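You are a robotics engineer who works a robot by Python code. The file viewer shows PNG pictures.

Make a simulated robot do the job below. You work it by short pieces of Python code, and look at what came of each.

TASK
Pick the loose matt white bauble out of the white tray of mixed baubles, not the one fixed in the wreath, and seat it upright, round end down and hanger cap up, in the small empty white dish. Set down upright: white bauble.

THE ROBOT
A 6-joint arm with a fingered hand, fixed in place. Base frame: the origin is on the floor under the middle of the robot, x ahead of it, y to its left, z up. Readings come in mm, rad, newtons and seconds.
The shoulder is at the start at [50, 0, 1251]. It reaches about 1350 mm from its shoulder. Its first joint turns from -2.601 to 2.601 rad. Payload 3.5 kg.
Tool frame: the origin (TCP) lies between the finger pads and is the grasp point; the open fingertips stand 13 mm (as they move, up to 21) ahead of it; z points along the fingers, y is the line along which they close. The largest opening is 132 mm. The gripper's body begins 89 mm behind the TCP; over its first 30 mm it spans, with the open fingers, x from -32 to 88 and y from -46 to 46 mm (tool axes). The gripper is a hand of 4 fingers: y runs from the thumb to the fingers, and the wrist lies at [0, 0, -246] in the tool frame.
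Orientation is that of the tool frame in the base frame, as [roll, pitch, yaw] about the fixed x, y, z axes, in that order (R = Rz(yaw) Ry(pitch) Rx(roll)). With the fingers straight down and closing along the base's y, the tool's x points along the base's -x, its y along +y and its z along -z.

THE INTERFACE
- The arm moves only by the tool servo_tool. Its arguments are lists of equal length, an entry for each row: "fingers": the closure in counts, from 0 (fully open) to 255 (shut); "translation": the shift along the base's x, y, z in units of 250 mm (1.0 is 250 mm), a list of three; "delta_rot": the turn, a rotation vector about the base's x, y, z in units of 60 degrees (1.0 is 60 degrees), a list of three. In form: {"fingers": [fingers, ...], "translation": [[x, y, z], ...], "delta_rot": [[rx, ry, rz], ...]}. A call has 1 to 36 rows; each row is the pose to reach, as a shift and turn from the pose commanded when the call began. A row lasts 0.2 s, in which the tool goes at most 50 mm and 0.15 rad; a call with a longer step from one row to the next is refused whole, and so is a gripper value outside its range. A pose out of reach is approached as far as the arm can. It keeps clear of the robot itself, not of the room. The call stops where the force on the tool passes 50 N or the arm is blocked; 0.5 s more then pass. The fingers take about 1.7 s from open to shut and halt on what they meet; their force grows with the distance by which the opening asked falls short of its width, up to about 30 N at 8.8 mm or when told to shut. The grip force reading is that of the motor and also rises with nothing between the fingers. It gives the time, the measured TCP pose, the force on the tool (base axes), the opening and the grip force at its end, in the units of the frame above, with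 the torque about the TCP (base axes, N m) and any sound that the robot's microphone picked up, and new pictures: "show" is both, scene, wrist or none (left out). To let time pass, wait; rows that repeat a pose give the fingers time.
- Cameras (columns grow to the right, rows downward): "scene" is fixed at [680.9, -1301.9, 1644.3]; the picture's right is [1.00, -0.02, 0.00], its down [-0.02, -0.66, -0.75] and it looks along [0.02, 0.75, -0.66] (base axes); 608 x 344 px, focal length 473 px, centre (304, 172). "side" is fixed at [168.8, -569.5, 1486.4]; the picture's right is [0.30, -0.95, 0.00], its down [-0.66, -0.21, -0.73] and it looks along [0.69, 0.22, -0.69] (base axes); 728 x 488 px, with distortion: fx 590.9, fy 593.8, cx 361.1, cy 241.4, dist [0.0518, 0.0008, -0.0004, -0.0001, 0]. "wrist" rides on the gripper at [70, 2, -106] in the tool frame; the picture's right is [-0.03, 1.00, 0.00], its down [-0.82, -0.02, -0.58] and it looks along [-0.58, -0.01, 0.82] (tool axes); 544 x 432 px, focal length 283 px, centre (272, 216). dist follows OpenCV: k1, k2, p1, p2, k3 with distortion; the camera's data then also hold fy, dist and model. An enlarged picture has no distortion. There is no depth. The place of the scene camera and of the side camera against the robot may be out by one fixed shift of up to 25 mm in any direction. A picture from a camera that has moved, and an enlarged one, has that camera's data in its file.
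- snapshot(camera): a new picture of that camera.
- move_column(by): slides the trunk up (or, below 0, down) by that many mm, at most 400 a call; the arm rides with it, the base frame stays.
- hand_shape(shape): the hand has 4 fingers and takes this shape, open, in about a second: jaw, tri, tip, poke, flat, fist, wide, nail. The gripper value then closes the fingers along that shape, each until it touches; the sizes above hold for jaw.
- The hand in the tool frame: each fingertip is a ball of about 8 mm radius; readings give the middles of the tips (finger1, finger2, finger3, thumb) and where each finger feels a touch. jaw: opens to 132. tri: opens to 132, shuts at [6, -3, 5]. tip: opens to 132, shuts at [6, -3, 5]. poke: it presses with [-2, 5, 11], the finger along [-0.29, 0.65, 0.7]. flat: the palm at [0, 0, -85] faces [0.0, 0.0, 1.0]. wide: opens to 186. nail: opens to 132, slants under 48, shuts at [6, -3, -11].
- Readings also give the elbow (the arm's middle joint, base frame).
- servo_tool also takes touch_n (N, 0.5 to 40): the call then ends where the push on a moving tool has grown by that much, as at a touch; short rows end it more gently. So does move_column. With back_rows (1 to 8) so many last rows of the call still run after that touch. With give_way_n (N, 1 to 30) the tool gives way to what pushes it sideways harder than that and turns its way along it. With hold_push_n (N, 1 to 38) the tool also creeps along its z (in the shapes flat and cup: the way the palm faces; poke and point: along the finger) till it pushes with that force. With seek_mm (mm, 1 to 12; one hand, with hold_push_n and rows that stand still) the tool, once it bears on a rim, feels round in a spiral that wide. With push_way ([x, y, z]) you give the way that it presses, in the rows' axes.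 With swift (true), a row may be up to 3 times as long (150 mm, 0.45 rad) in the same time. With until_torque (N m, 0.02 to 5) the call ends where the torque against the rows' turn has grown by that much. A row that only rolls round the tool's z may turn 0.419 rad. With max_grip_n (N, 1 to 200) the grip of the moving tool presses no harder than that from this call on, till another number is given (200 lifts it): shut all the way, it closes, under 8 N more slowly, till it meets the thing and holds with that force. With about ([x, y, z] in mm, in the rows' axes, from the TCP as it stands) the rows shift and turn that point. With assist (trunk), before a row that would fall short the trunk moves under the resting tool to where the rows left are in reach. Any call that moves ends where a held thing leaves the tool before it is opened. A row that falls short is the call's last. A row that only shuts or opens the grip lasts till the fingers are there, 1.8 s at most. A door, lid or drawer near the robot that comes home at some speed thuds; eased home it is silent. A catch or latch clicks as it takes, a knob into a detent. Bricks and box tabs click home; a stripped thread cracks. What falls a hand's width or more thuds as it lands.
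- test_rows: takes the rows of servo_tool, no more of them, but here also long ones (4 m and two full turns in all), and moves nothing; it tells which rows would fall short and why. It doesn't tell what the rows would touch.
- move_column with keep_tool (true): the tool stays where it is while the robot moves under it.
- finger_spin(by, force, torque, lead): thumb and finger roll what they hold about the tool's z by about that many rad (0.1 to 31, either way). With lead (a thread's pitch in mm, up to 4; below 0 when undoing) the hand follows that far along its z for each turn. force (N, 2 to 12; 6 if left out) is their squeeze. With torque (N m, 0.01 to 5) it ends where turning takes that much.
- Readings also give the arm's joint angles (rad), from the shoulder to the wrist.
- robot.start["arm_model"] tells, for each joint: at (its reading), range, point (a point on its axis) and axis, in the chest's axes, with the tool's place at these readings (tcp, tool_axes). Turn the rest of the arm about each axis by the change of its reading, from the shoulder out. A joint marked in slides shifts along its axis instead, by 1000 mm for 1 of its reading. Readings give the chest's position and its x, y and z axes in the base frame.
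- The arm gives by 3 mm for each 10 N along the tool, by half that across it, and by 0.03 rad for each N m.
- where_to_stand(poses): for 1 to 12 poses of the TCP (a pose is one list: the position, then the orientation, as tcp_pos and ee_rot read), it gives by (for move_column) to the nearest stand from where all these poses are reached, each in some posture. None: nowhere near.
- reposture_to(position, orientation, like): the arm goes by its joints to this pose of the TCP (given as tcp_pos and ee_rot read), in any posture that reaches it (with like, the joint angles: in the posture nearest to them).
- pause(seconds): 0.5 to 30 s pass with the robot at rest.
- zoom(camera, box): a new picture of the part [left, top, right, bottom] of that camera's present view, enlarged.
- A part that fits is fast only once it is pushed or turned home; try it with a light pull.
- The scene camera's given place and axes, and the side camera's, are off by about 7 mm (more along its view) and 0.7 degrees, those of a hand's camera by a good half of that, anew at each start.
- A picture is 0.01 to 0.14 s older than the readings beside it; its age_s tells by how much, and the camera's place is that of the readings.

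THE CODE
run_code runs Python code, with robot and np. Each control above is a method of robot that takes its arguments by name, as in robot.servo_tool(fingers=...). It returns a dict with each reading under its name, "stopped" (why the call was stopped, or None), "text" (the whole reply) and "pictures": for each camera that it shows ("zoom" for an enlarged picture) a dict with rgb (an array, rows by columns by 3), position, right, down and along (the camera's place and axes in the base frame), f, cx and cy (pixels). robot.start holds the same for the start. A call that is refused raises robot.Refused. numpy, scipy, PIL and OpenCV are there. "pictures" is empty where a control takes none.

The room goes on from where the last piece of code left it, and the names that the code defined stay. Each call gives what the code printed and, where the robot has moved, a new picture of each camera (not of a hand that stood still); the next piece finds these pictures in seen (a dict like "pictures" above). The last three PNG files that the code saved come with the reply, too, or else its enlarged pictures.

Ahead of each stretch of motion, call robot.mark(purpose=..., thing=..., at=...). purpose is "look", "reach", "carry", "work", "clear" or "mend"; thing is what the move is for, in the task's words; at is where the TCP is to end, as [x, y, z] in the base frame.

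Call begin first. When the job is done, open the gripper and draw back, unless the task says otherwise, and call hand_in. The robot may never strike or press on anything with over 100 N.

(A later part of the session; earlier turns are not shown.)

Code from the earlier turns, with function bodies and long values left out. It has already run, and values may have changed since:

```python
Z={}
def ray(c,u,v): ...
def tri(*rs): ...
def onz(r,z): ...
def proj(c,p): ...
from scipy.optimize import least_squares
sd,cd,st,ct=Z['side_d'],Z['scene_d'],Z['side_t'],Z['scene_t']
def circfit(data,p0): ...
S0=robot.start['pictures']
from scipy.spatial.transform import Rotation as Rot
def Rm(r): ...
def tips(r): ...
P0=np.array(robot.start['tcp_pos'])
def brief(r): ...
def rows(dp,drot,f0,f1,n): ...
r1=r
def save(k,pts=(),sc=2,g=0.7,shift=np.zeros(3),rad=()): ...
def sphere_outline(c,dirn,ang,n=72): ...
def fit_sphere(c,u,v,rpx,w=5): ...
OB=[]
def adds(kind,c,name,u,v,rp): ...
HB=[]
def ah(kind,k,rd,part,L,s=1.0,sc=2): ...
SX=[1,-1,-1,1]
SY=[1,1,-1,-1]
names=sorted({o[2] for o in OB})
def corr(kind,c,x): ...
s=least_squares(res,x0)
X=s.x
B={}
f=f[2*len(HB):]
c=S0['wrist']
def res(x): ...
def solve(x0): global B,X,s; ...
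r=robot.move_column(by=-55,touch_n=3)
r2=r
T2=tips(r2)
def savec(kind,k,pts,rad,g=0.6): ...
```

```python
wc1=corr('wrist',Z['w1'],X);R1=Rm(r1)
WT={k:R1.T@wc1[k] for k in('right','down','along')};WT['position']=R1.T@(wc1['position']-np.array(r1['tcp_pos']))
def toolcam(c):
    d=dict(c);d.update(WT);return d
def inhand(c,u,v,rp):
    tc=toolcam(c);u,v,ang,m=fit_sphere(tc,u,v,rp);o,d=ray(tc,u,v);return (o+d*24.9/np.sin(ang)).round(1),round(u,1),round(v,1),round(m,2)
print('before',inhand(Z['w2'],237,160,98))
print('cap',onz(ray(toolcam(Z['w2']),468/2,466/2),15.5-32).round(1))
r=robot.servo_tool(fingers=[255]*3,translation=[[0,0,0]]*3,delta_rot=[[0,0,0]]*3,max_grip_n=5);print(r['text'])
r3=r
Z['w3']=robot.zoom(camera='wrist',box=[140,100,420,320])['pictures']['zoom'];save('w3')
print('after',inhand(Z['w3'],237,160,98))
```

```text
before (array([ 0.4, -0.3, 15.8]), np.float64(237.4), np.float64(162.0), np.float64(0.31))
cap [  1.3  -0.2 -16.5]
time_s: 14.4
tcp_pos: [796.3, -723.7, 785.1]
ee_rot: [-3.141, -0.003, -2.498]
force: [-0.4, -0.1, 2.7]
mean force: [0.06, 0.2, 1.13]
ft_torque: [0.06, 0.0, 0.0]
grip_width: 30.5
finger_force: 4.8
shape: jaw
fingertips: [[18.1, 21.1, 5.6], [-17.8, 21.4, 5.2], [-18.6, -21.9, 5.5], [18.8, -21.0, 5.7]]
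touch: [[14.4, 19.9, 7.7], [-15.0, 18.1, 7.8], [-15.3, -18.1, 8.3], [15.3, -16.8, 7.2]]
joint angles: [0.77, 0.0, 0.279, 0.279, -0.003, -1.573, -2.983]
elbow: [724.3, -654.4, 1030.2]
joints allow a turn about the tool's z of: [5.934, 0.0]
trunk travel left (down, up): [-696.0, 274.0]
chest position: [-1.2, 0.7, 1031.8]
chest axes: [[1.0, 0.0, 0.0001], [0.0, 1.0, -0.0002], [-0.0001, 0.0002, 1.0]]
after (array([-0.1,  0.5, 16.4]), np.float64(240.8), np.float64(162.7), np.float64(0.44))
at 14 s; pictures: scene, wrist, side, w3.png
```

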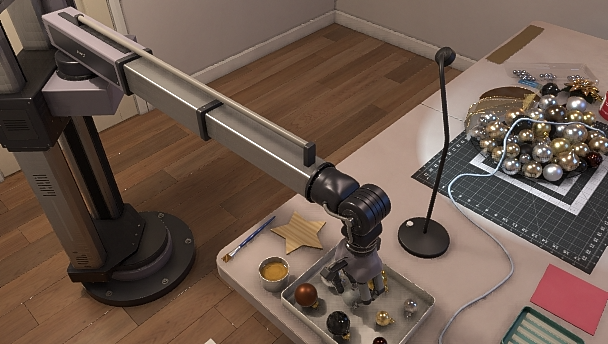

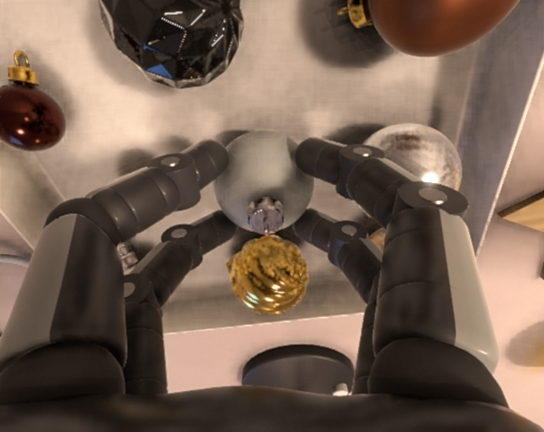

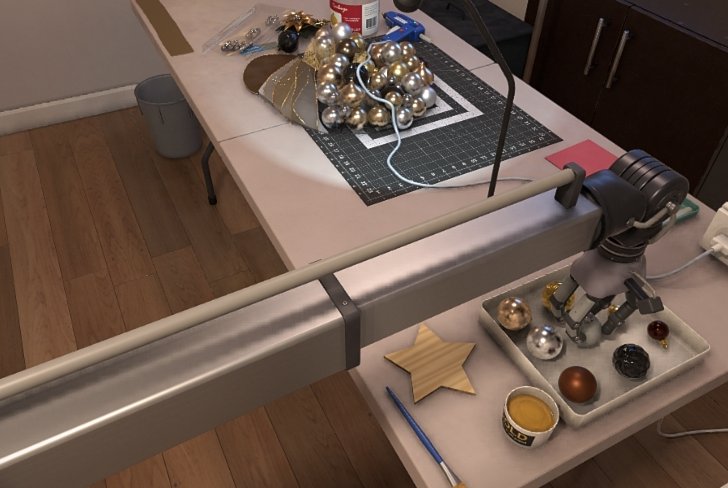

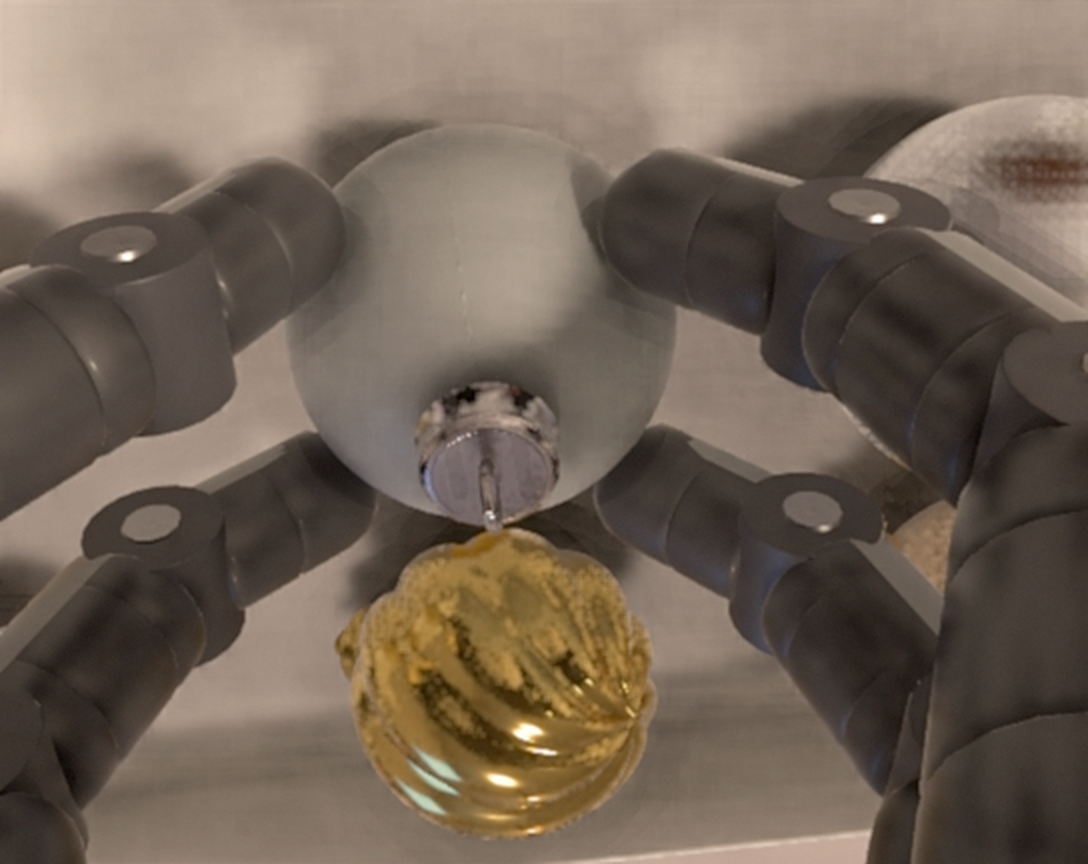

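```python
robot.mark(purpose='carry',thing='loose matt white bauble',at=[759.5,-371.5,783.0])
r=robot.move_column(by=15);print(r['text'])
Z['w4']=robot.zoom(camera='wrist',box=[140,100,420,320])['pictures']['zoom'];save('w4')
print('lifted',inhand(Z['w4'],240,163,98))
```

```text
time_s: 15.2
tcp_pos: [797.1, -723.4, 800.4]
ee_rot: [-3.141, -0.003, -2.498]
force: [0.4, 0.2, -0.4]
ft_torque: [0.0, 0.01, 0.01]
grip_width: 31.5
finger_force: 3.4
shape: jaw
fingertips: [[17.8, 21.7, 3.7], [-17.7, 21.9, 3.7], [-18.6, -21.9, 5.5], [18.7, -21.1, 3.6]]
touch: [[15.0, 18.5, 7.8], [-15.3, 18.0, 7.2], [-15.2, -16.9, 8.1], [14.8, -16.5, 6.5]]
joint angles: [0.77, 0.0, 0.279, 0.279, -0.003, -1.573, -2.983]
elbow: [724.7, -653.0, 1047.4]
trunk travel left (down, up): [-711.0, 259.0]
chest position: [0.3, 0.7, 1045.9]
chest axes: [[1.0, 0.0, 0.0], [0.0, 1.0, 0.0], [0.0, 0.0, 1.0]]
lifted (array([-0.1,  0.4, 16.9]), np.float64(240.2), np.float64(161.5), np.float64(0.28))
at 15 s; pictures: scene, wrist, side, w4.png
```

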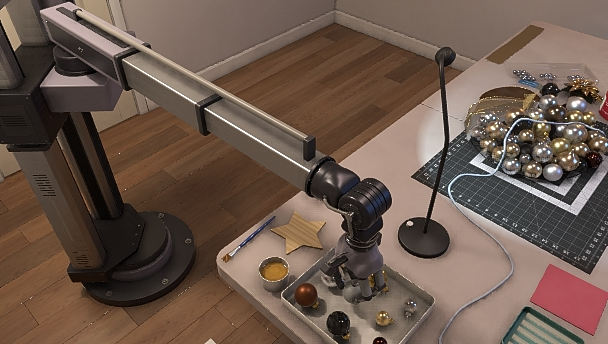

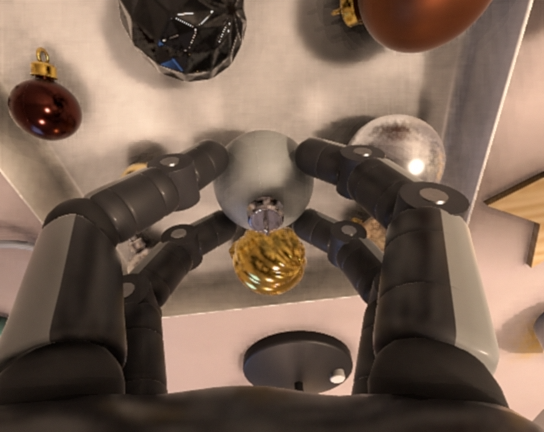

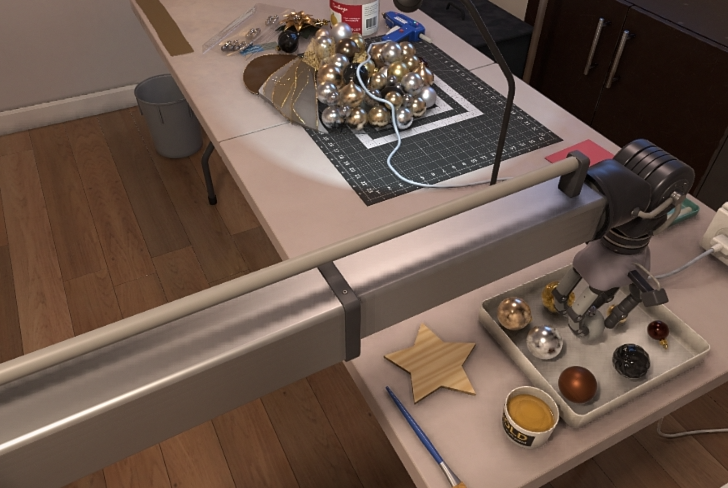

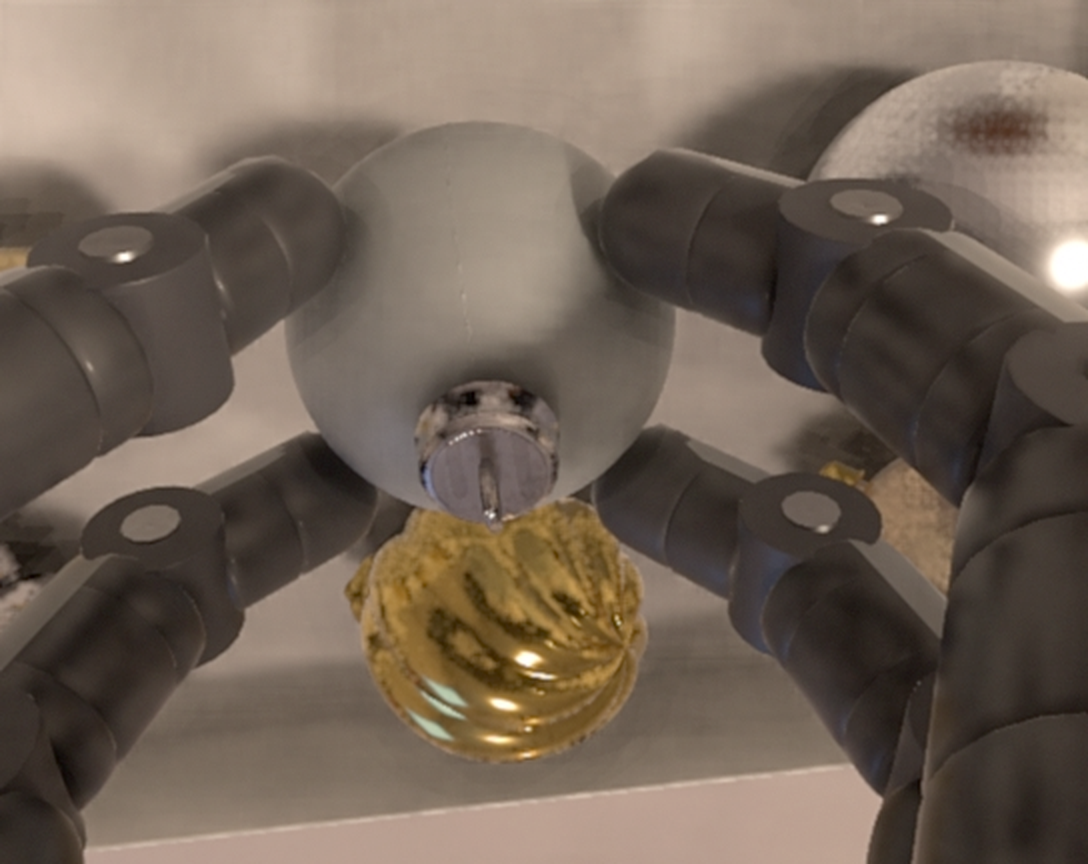

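```python
ref=np.array([1.3,-0.2,-16.5])-np.array([0.4,-0.3,15.8])
cen=np.array([-0.1,0.4,16.9]);cap=onz(ray(toolcam(Z['w4']),488/2,472/2),16.9-32.3)
ax=cap-cen;print('cap',cap.round(1),'axis',ax.round(1),'ref',ref)
Rg=Rm(r2)
a_now=Rg@ax/np.linalg.norm(ax);a_ref=Rg@ref/np.linalg.norm(ref)
print(a_now,a_ref)
rv=np.degrees(np.cross(a_now,a_ref));print('levelling turn deg',rv)
off=Rot.from_rotvec(np.radians(rv)).as_matrix()@Rg@cen-Rg@np.array([0.4,-0.3,15.8])
dp=np.array([758.9-795.1,-372.1+725.0,0])-np.r_[off[:2],0];print(dp)
rw=rows(dp,rv,255,255,15)
t=robot.test_rows(**rw);print(t['text'])
if 'every row is in reach' in t['text']:
    r=robot.move_column(by=55);brief(r)
    Z['w5']=robot.zoom(camera='wrist',box=[140,100,420,320])['pictures']['zoom']
    h=inhand(Z['w5'],240,162,98);print(h)
    if r['stopped'] is None and h[0][2]<19:
        r=robot.servo_tool(**rw);print(r['text']);r6=r
        Z['w6']=robot.zoom(camera='wrist',box=[140,40,420,300])['pictures']['zoom'];save('w6')
        Z['s6']=robot.zoom(camera='side',box=[280,190,440,335])['pictures']['zoom'];save('s6')
        Z['c6']=robot.zoom(camera='scene',box=[280,135,380,210])['pictures']['zoom'];save('c6')
```

```text
cap [ -0.3   1.8 -15.4] axis [ -0.2   1.4 -32.3] ref [  0.9   0.1 -32.3]
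[-0.01740471  0.04099275  0.99900784] [-0.02129463 -0.01136473  0.99970865]
levelling turn deg [ 2.998532   -0.2219561   0.06134803]
[-36.24136846 351.15971869   0.        ]
every row is in reach
fingertips at the last pose, as now bent (base frame): [[732.0, -366.0, 796.0], [761.0, -344.0, 797.0], [787.0, -379.0, 794.0], [757.0, -401.0, 794.0]]
stopped the held thing left the tool; the commanded pose is now the measured one
time_s 16.4
tcp_pos [797.2, -724.8, 838.0]
ee_rot [-3.141, -0.004, -2.498]
force [-0.8, -0.2, -0.1]
ft_torque [0.01, 0.01, 0.03]
grip_width 18.6
finger_force 0.1
fingertips [[18.2, 18.1, 4.8], [-18.0, 16.6, 5.9], [-17.8, -15.6, 6.7], [18.6, -16.5, 5.6]]
joint angles [0.77, 0.0, 0.279, 0.279, -0.003, -1.573, -2.983]
(array([ 1. ,  0.3, 14. ]), np.float64(239.7), np.float64(163.1), np.float64(1.47))
at 17 s; pictures: scene, wrist, side, 056_zoom.png
```

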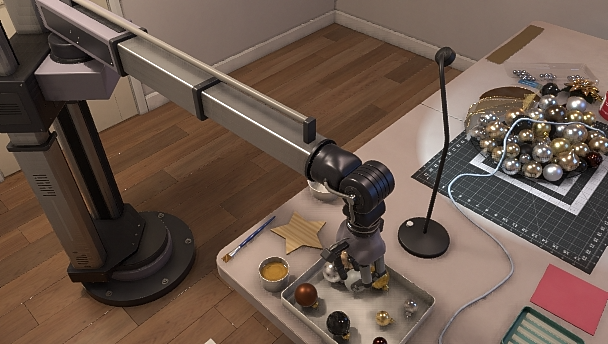

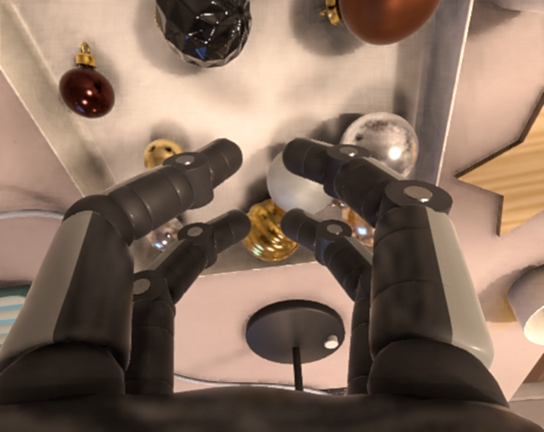

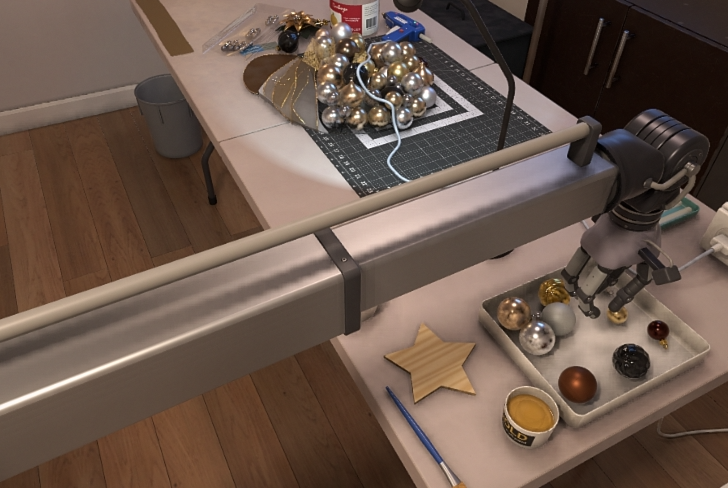

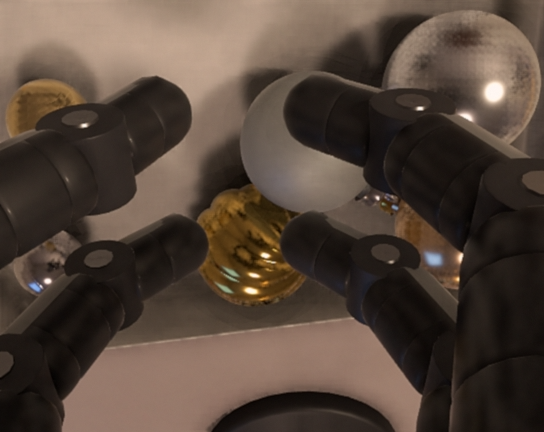

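```python
print(r['text']);r5=r
Z['s5']=robot.zoom(camera='side',box=[490,265,610,365])['pictures']['zoom'];save('s5')
Z['c5']=robot.zoom(camera='scene',box=[305,235,405,300])['pictures']['zoom'];save('c5')
Z['w5']=robot.zoom(camera='wrist',box=[220,100,440,270])['pictures']['zoom'];save('w5')
```

```text
time_s: 16.4
tcp_pos: [797.2, -724.8, 838.0]
ee_rot: [-3.141, -0.004, -2.498]
force: [-0.8, -0.2, -0.1]
ft_torque: [0.01, 0.01, 0.03]
grip_width: 18.6
finger_force: 0.1
shape: jaw
fingertips: [[18.2, 18.1, 4.8], [-18.0, 16.6, 5.9], [-17.8, -15.6, 6.7], [18.6, -16.5, 5.6]]
joint angles: [0.77, 0.0, 0.279, 0.279, -0.003, -1.573, -2.983]
elbow: [723.3, -653.9, 1083.0]
trunk travel left (down, up): [-750.0, 220.0]
chest position: [0.4, -0.2, 1084.9]
chest axes: [[1.0, 0.0, -0.0003], [0.0, 1.0, 0.0002], [0.0003, -0.0002, 1.0]]
stopped: the held thing left the tool; the commanded pose is now the measured one
at 17 s; pictures: s5.png, c5.png, w5.png
```

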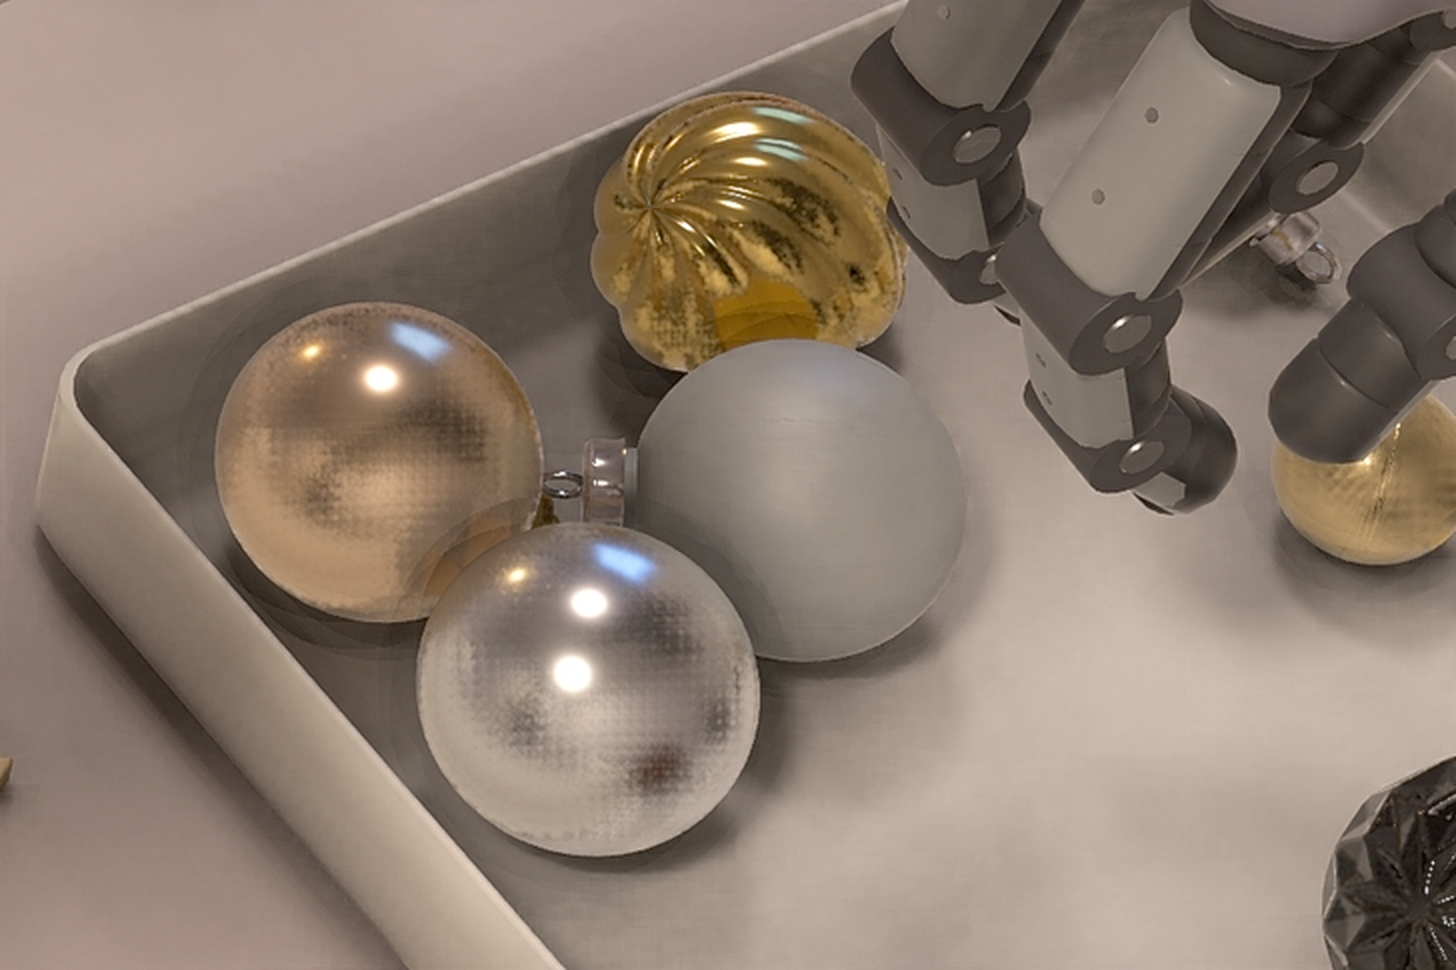

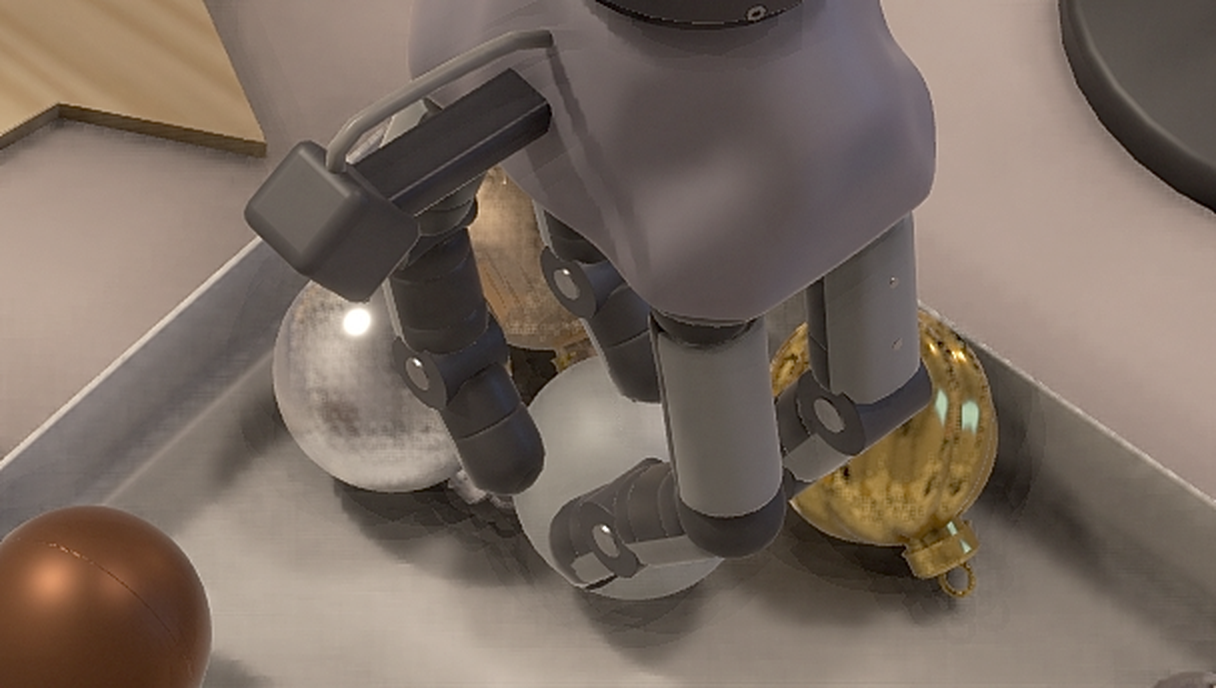

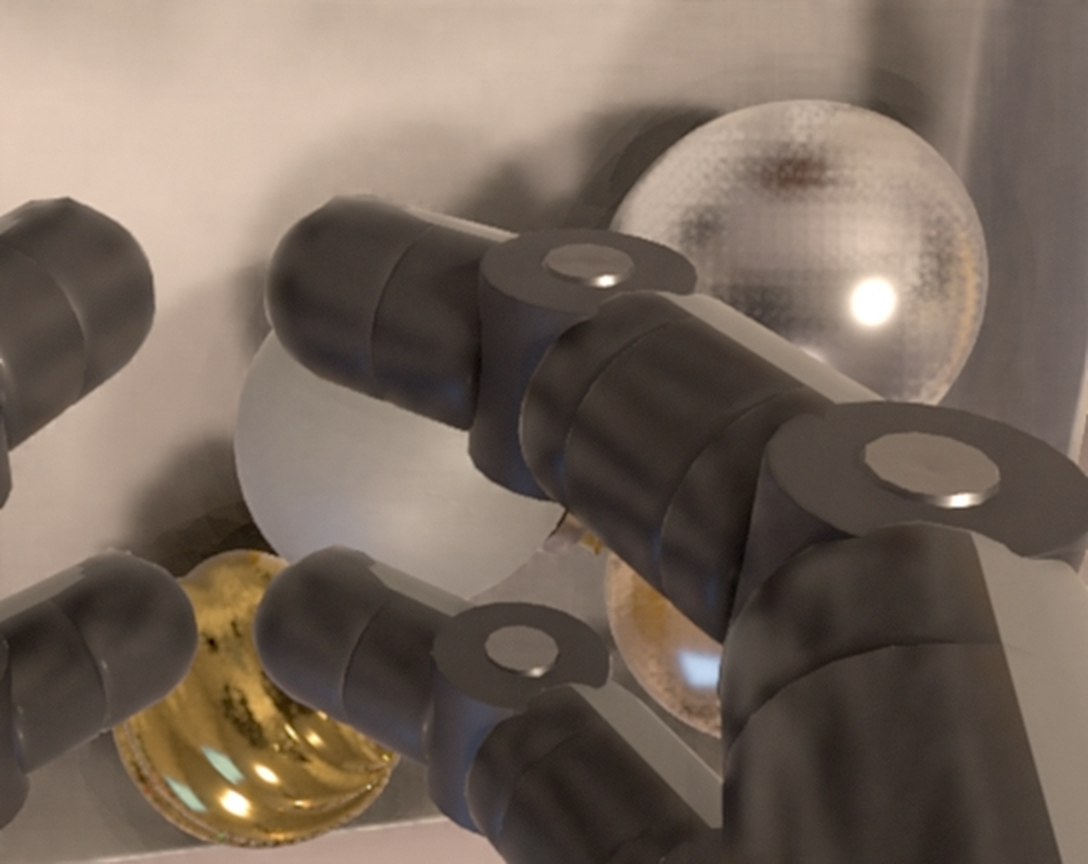

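```python
def C(kind,k): return corr(kind,Z[k],X)
s5,c5=C('side','s5'),C('scene','c5')
def sph(c,u,v,rp,z=769.2):
    u,v,ang,m=fit_sphere(c,u,v,rp);p=onz(ray(c,u,v),z);return p,(round(u,1),round(v,1),round(m,2),round(np.sin(ang)*np.linalg.norm(p-c['position']),1))
NOW={}
for n,a in dict(white=(401,249,81),silver=(294,344,84),rose=(189,231,80),gold=(375,117,75)).items():
    p,i=sph(s5,*a);NOW[n]=p;print(n,p.round(1),i,'moved',(p-B[n][:3]).round(1) if n in B else '')
print('rose before',sph(C('side','side_t'),198,179,40))
print('scene silver',sph(c5,196,191,57),'gold',sph(c5,441,213,57),'white',sph(c5,317,238,60))
print('black',sph(C('side','side_b'),590,390,86))
def onsph(c,u,v,cen,R):
    o,d=ray(c,u,v);b=(cen-o)@d;q=b*b-((cen-o)@(cen-o)-R*R)
    return [((o+d*(b+sg*np.sqrt(max(q,0)))-cen)/R).round(3) for sg in(-1,1)]
def azel(v): v=np.array(v)/np.linalg.norm(v);return round(np.degrees(np.arctan2(v[1],v[0])),1),round(np.degrees(np.arcsin(v[2])),1)
print('gold pole before',azel(-onsph(C('side','side_b'),210,86,B['gold'][:3],24)[0]),'now',azel(-onsph(s5,325,103.5,NOW['gold'],24)[0]))
for nm,c,uv,cen in [('gold cap before',C('scene','scene_b'),(428,140),B['gold'][:3]),('gold cap now',c5,(470,275),NOW['gold']),('silver cap before',C('scene','scene_b'),(222,103),B['silver'][:3]),('silver cap now',c5,(240,243),NOW['silver']),('white cap now',s5,(302,241),NOW['white'])]:
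    print(nm,[azel(v) for v in onsph(c,*uv,cen,29.5)])
Z['s5b']=robot.zoom(camera='side',box=[515,295,575,340])['pictures']['zoom'];save('s5b')
Z['c5b']=robot.zoom(camera='scene',box=[325,255,395,297])['pictures']['zoom'];save('c5b')
save('scene_b')
```

```text
white [ 806.5 -684.4  769.2] (np.float64(398.2), np.float64(250.0), np.float64(0.22), np.float64(25.0)) moved [11.5 40.6 -0.1]
silver [ 759.2 -656.7  769.2] (np.float64(293.3), np.float64(344.2), np.float64(0.22), np.float64(24.9)) moved [ 6.3 13.6  0.1]
rose [ 794.3 -621.2  769.2] (np.float64(189.0), np.float64(230.8), np.float64(0.23), np.float64(24.9)) moved 
gold [ 859.6 -672.7  769.2] (np.float64(373.1), np.float64(120.6), np.float64(1.14), np.float64(24.2)) moved [12.2 10.9  0.5]
rose before (array([ 792.19151407, -622.00696939,  769.2       ]), (np.float64(197.4), np.float64(179.3), np.float64(0.27), np.float64(24.6)))
scene silver (array([ 759.33961627, -656.30104957,  769.2       ]), (np.float64(195.9), np.float64(185.0), np.float64(0.28), np.float64(24.9))) gold (array([ 859.08823943, -672.98452791,  769.2       ]), (np.float64(438.8), np.float64(211.6), np.float64(0.66), np.float64(24.8))) white (array([ 806.77537559, -684.07462409,  769.2       ]), (np.float64(316.2), np.float64(237.2), np.float64(0.47), np.float64(25.0)))
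black (array([ 756.69563206, -788.43357302,  769.2       ]), (np.float64(588.2), np.float64(389.7), np.float64(0.5), np.float64(24.2)))
gold pole before (np.float64(-35.1), np.float64(-32.9)) now (np.float64(-59.2), np.float64(-33.2))
gold cap before [(np.float64(-55.4), np.float64(-0.1)), (np.float64(-31.5), np.float64(-35.5))]
gold cap now [(np.float64(-72.0), np.float64(-12.2)), (np.float64(-55.9), np.float64(-43.4))]
silver cap before [(np.float64(-39.1), np.float64(7.3)), (np.float64(-11.5), np.float64(-30.6))]
silver cap now [(np.float64(-49.4), np.float64(-25.0)), (np.float64(-49.4), np.float64(-25.0))]
white cap now [(np.float64(100.8), np.float64(-0.0)), (np.float64(83.9), np.float64(-18.4))]
at 17 s; pictures: s5b.png, c5b.png, scene_b.png
```

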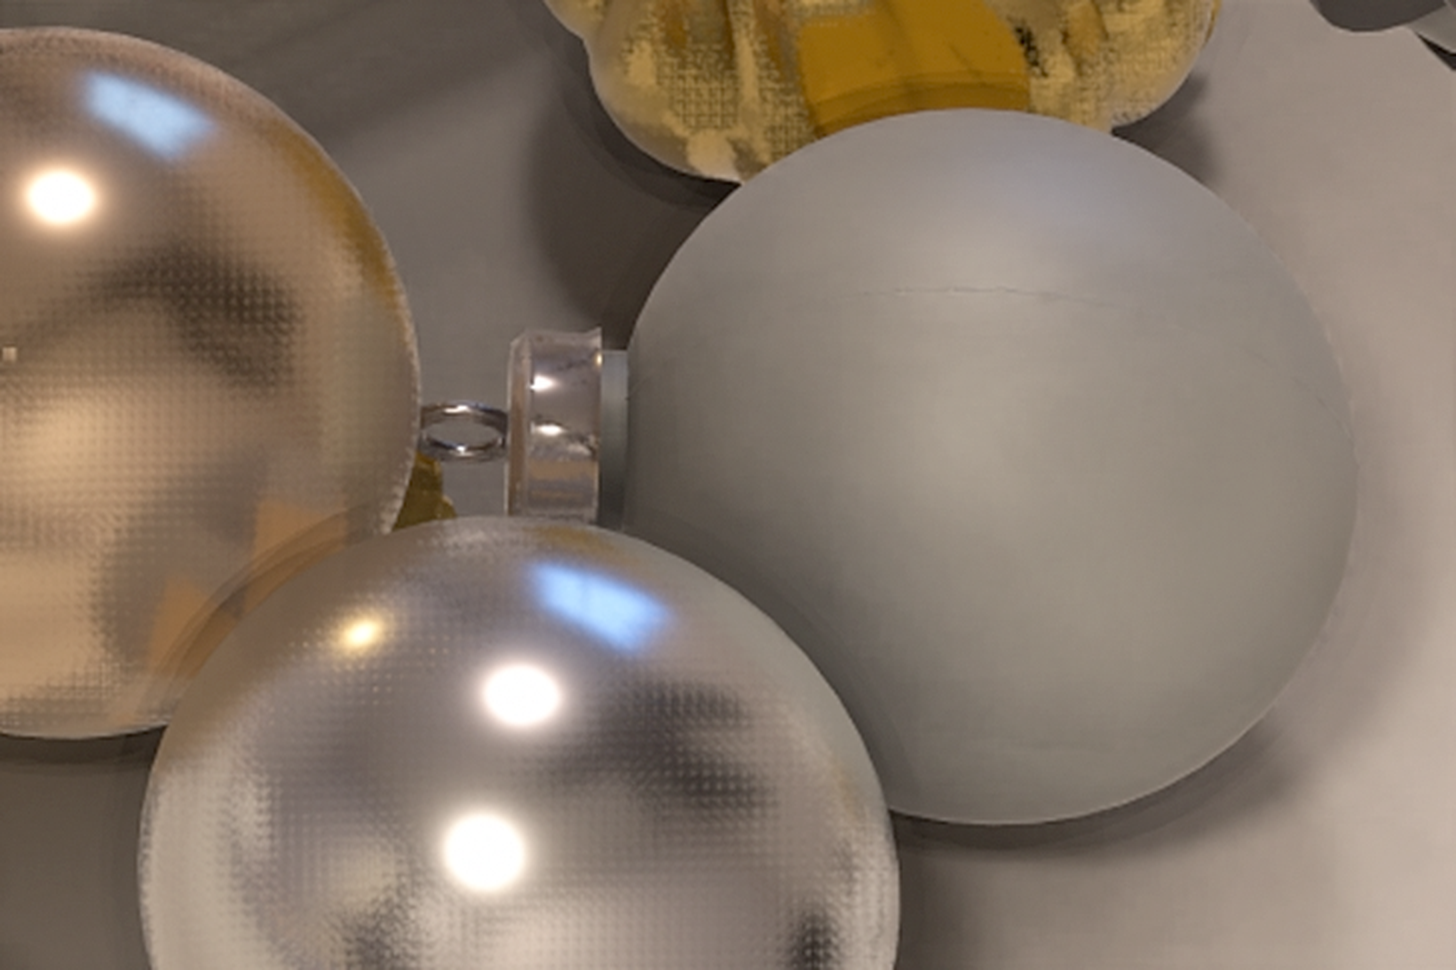

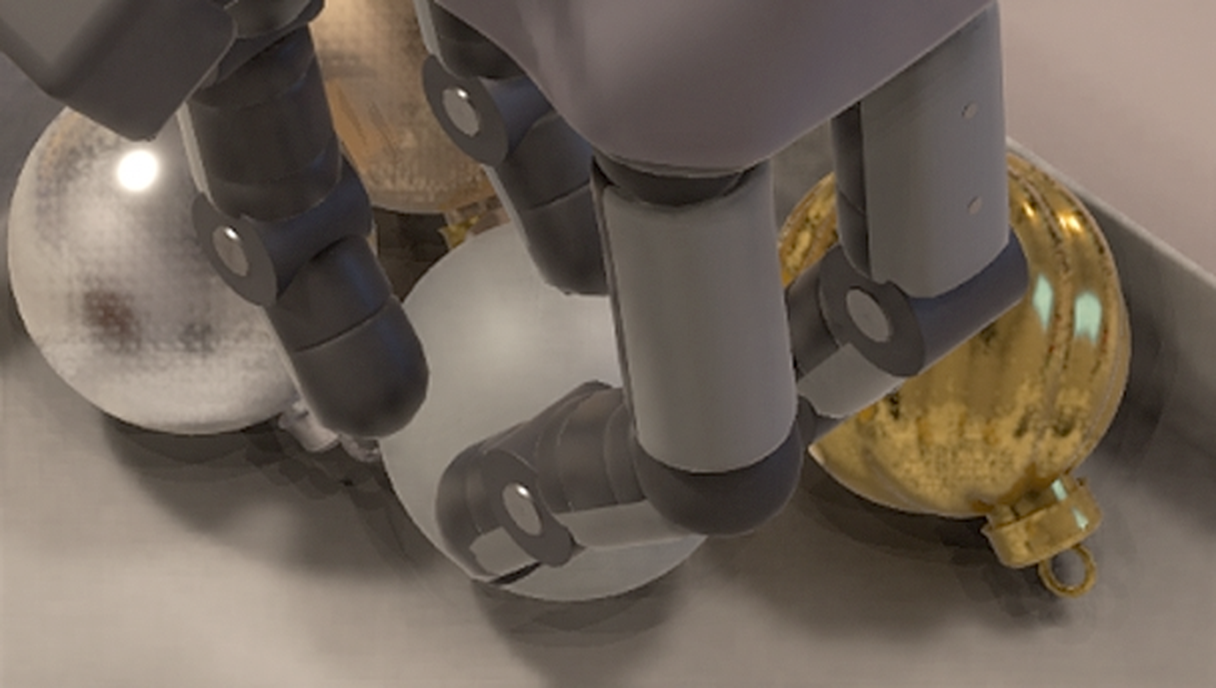

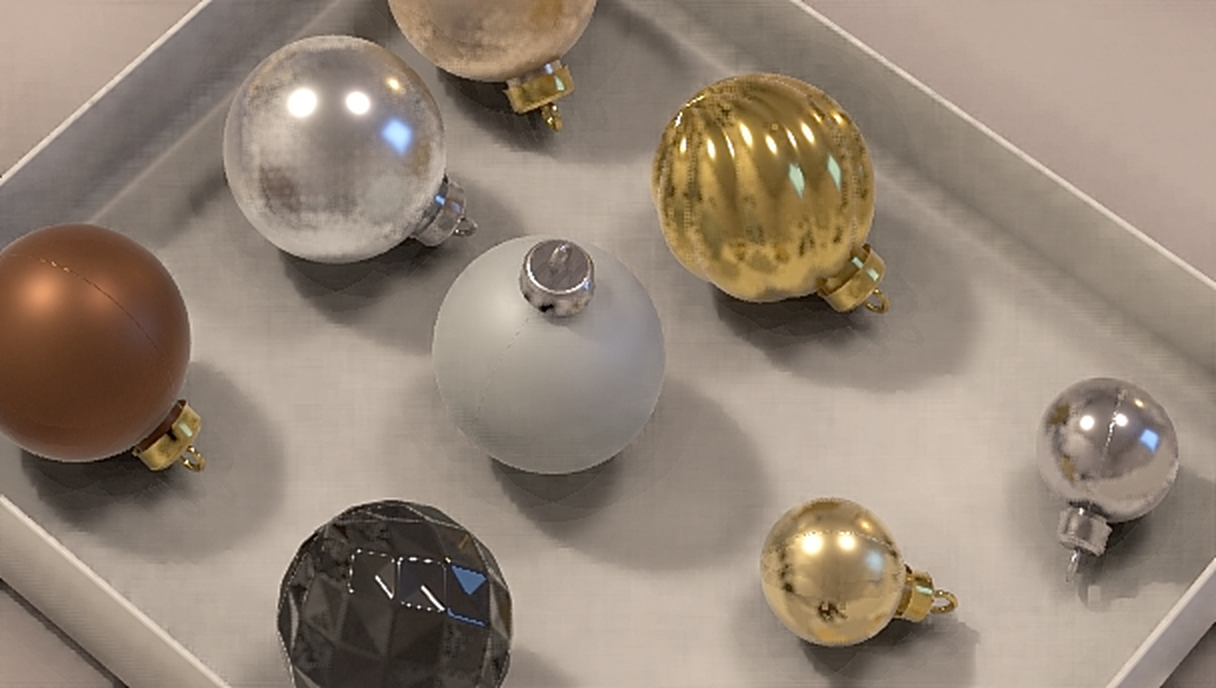

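```python
def onx(c,u,v,x):
    o,d=ray(toolcam(c),u,v);return (o+d*(x-o[0])/d[0]).round(1)
print('dip 36',onx(Z['w1'],985/2,362/2,26.1),'dip 30.5',onx(Z['w2'],944/2,209/2,26.1),'dip 21.5',onx(Z['w3'],863/2,204/2,26.1),'dip 17',onx(Z['w5'],588/2,264/2,26.1),'pip 17',onx(Z['w5'],931/2,466/2,26.7))
print('thumb dip 30.5',onx(Z['w2'],41/2,248/2,26.6),'21.5',onx(Z['w3'],118/2,243/2,26.6))
s5b=C('side','s5b');Wn=np.array([806.6,-684.3,769.2])
o,d=ray(s5b,556/2,432/2);pc=o+d*((Wn-o)@d);print('cap',pc-Wn,azel(pc-Wn),np.linalg.norm(pc-Wn))
o,d=ray(s5b,465/2,432/2);pc=o+d*((Wn-o)@d);print('loop',pc-Wn,azel(pc-Wn),np.linalg.norm(pc-Wn))
def fingers(yt):
    dy=np.interp(yt,[17,21.5,30.5,36,74],[33.5,37,44.5,49.1,76]);dz=np.interp(yt,[17,21.5,30.5,36,74],[-9.5,-10,-11.5,-12.2,-16.5])
    py=np.interp(yt,[17,36,74],[46,54.9,66]);pz=np.interp(yt,[17,36,74],[-42,-45.7,-49])
    out=[]
    for i in range(4):
        P=np.array([[18*SX[i],SY[i]*yt,5.2],[18*SX[i],SY[i]*dy,dz],[18*SX[i],SY[i]*py,pz],[18*SX[i],SY[i]*34,-89]])
        pts=[(P[k]+(P[k+1]-P[k])*t,(8,8.7,10)[k]) for k in range(3) for t in np.linspace(0,1,12)]
        pts+=[(P[1]+[sx,0,0],8.5) for sx in(-2.5,2.5)]
        out+=pts
    return np.array([p for p,_ in out]),np.array([r for _,r in out])
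def Rdown(th): # tool y along azimuth th
    return Rot.from_euler('z',th-90,degrees=True).as_matrix()@np.diag([-1.,1,-1])
def clear(tcp,R,yt,obs):
    P,rr=fingers(yt);P=tcp+P@R.T
    return {n:round(float((np.linalg.norm(P-p,axis=1)-rr-r).min()),1) for n,(p,r) in obs.items()}
OBS={'white':(Wn,24.9),'silver':(np.array([759.3,-656.5,769.2]),24.9),'gold':(np.array([859.3,-672.8,769.2]),24.9),'rose':(np.array([794.3,-621.2,769.2]),24.9),'black':(np.array([756.7,-788.4,769.2]),25.5),'sgold':(B['sgold'][:3],15),'brown':(B['brown'][:3],25)}
for h in (10,12,14):
  for th in (80,83,86,89):
    yt=np.sqrt(34.5**2-18**2-h*h)
    print(h,th,round(yt,1),clear(Wn+[0,0,h+5.2],Rdown(th),yt,{k:OBS[k] for k in('white','silver','gold','rose')}))
```

```text
dip 36 [ 26.1  49.5 -11.3] dip 30.5 [ 26.1  45.5 -11.6] dip 21.5 [26.1 38.4 -9.9] dip 17 [26.1 30.1 -9. ] pip 17 [ 26.7  43.1 -40.6]
thumb dip 30.5 [ 26.6 -37.9 -16. ] 21.5 [ 26.6 -31.  -15.4]
cap [-1.65737964 28.15953184 -4.97009022] (np.float64(93.4), np.float64(-10.0)) 28.642764137505438
loop [-2.5289629  34.18567151 -6.19639731] (np.float64(94.2), np.float64(-10.2)) 34.834625438973774
10 80 27.7 {'white': 1.6, 'silver': 3.0, 'gold': 1.3, 'rose': -1.7}
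10 83 27.7 {'white': 1.6, 'silver': 1.4, 'gold': 2.9, 'rose': -1.2}
10 86 27.7 {'white': 1.6, 'silver': -0.0, 'gold': 4.5, 'rose': -0.6}
10 89 27.7 {'white': 1.6, 'silver': -1.5, 'gold': 6.1, 'rose': 0.1}
12 80 26.9 {'white': 1.6, 'silver': 3.4, 'gold': 1.8, 'rose': 0.1}
12 83 26.9 {'white': 1.6, 'silver': 2.0, 'gold': 3.3, 'rose': 0.6}
12 86 26.9 {'white': 1.6, 'silver': 0.5, 'gold': 4.8, 'rose': 1.3}
12 89 26.9 {'white': 1.6, 'silver': -0.8, 'gold': 6.4, 'rose': 2.0}
14 80 25.9 {'white': 1.6, 'silver': 3.9, 'gold': 2.4, 'rose': 2.0}
14 83 25.9 {'white': 1.6, 'silver': 2.6, 'gold': 3.8, 'rose': 2.5}
14 86 25.9 {'white': 1.6, 'silver': 1.3, 'gold': 5.2, 'rose': 3.2}
14 89 25.9 {'white': 1.6, 'silver': 0.0, 'gold': 6.7, 'rose': 3.9}
at 17 s; pictures: none, as the robot has not moved
```

```python
robot.mark(purpose='mend',thing='loose matt white bauble',at=[807.5,-683.7,787.5])
r=robot.servo_tool(**rows([807.5-797.2,-683.7+724.8,0],[0,0,-43],215,180,9));print(r['text']);r7=r
Z['w7']=robot.zoom(camera='wrist',box=[140,50,420,270])['pictures']['zoom'];save('w7')
Z['s7']=robot.zoom(camera='side',box=[490,245,630,365])['pictures']['zoom']
Z['c7']=robot.zoom(camera='scene',box=[305,225,415,305])['pictures']['zoom']
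T7=tips(r7)
for kind,k in(('side','s7'),('scene','c7')): savec(kind,k,list(T7)+[Wn],[8]*4+[25])
print(inhand(Z['w7'],240,145,75))
```

```text
time_s: 19.2
tcp_pos: [806.3, -683.1, 838.7]
ee_rot: [-3.138, -0.006, 3.035]
force: [0.3, -0.3, 0.6]
ft_torque: [0.02, 0.0, -0.01]
grip_width: 38.1
finger_force: 0.0
shape: jaw
fingertips: [[17.7, 27.2, 5.4], [-18.5, 26.7, 5.3], [-17.9, -27.4, 5.6], [18.6, -27.1, 4.5]]
joint angles: [0.733, 0.0, 0.271, 0.271, -0.005, -1.573, -2.197]
elbow: [728.9, -614.5, 1086.6]
joints allow a turn about the tool's z of: [5.061, -0.698]
trunk travel left (down, up): [-750.0, 220.0]
chest position: [0.1, -0.0, 1085.4]
chest axes: [[1.0, 0.0, 0.0], [0.0, 1.0, 0.0], [0.0, 0.0, 1.0]]
s7_c 0 609.5 368.6
s7_c 1 650.5 234.0
s7_c 2 954.7 326.0
s7_c 3 924.3 462.7
s7_c 4 705.1 577.8
c7_c 0 528.1 218.2
c7_c 1 674.7 228.7
c7_c 2 677.3 407.6
c7_c 3 523.7 393.8
c7_c 4 584.1 472.1
(array([ 9.6, -0.2, 84. ]), np.float64(241.0), np.float64(141.5), np.float64(1.14))
at 19 s; pictures: scene, wrist, side, w7.png, s7_c.png, c7_c.png
```

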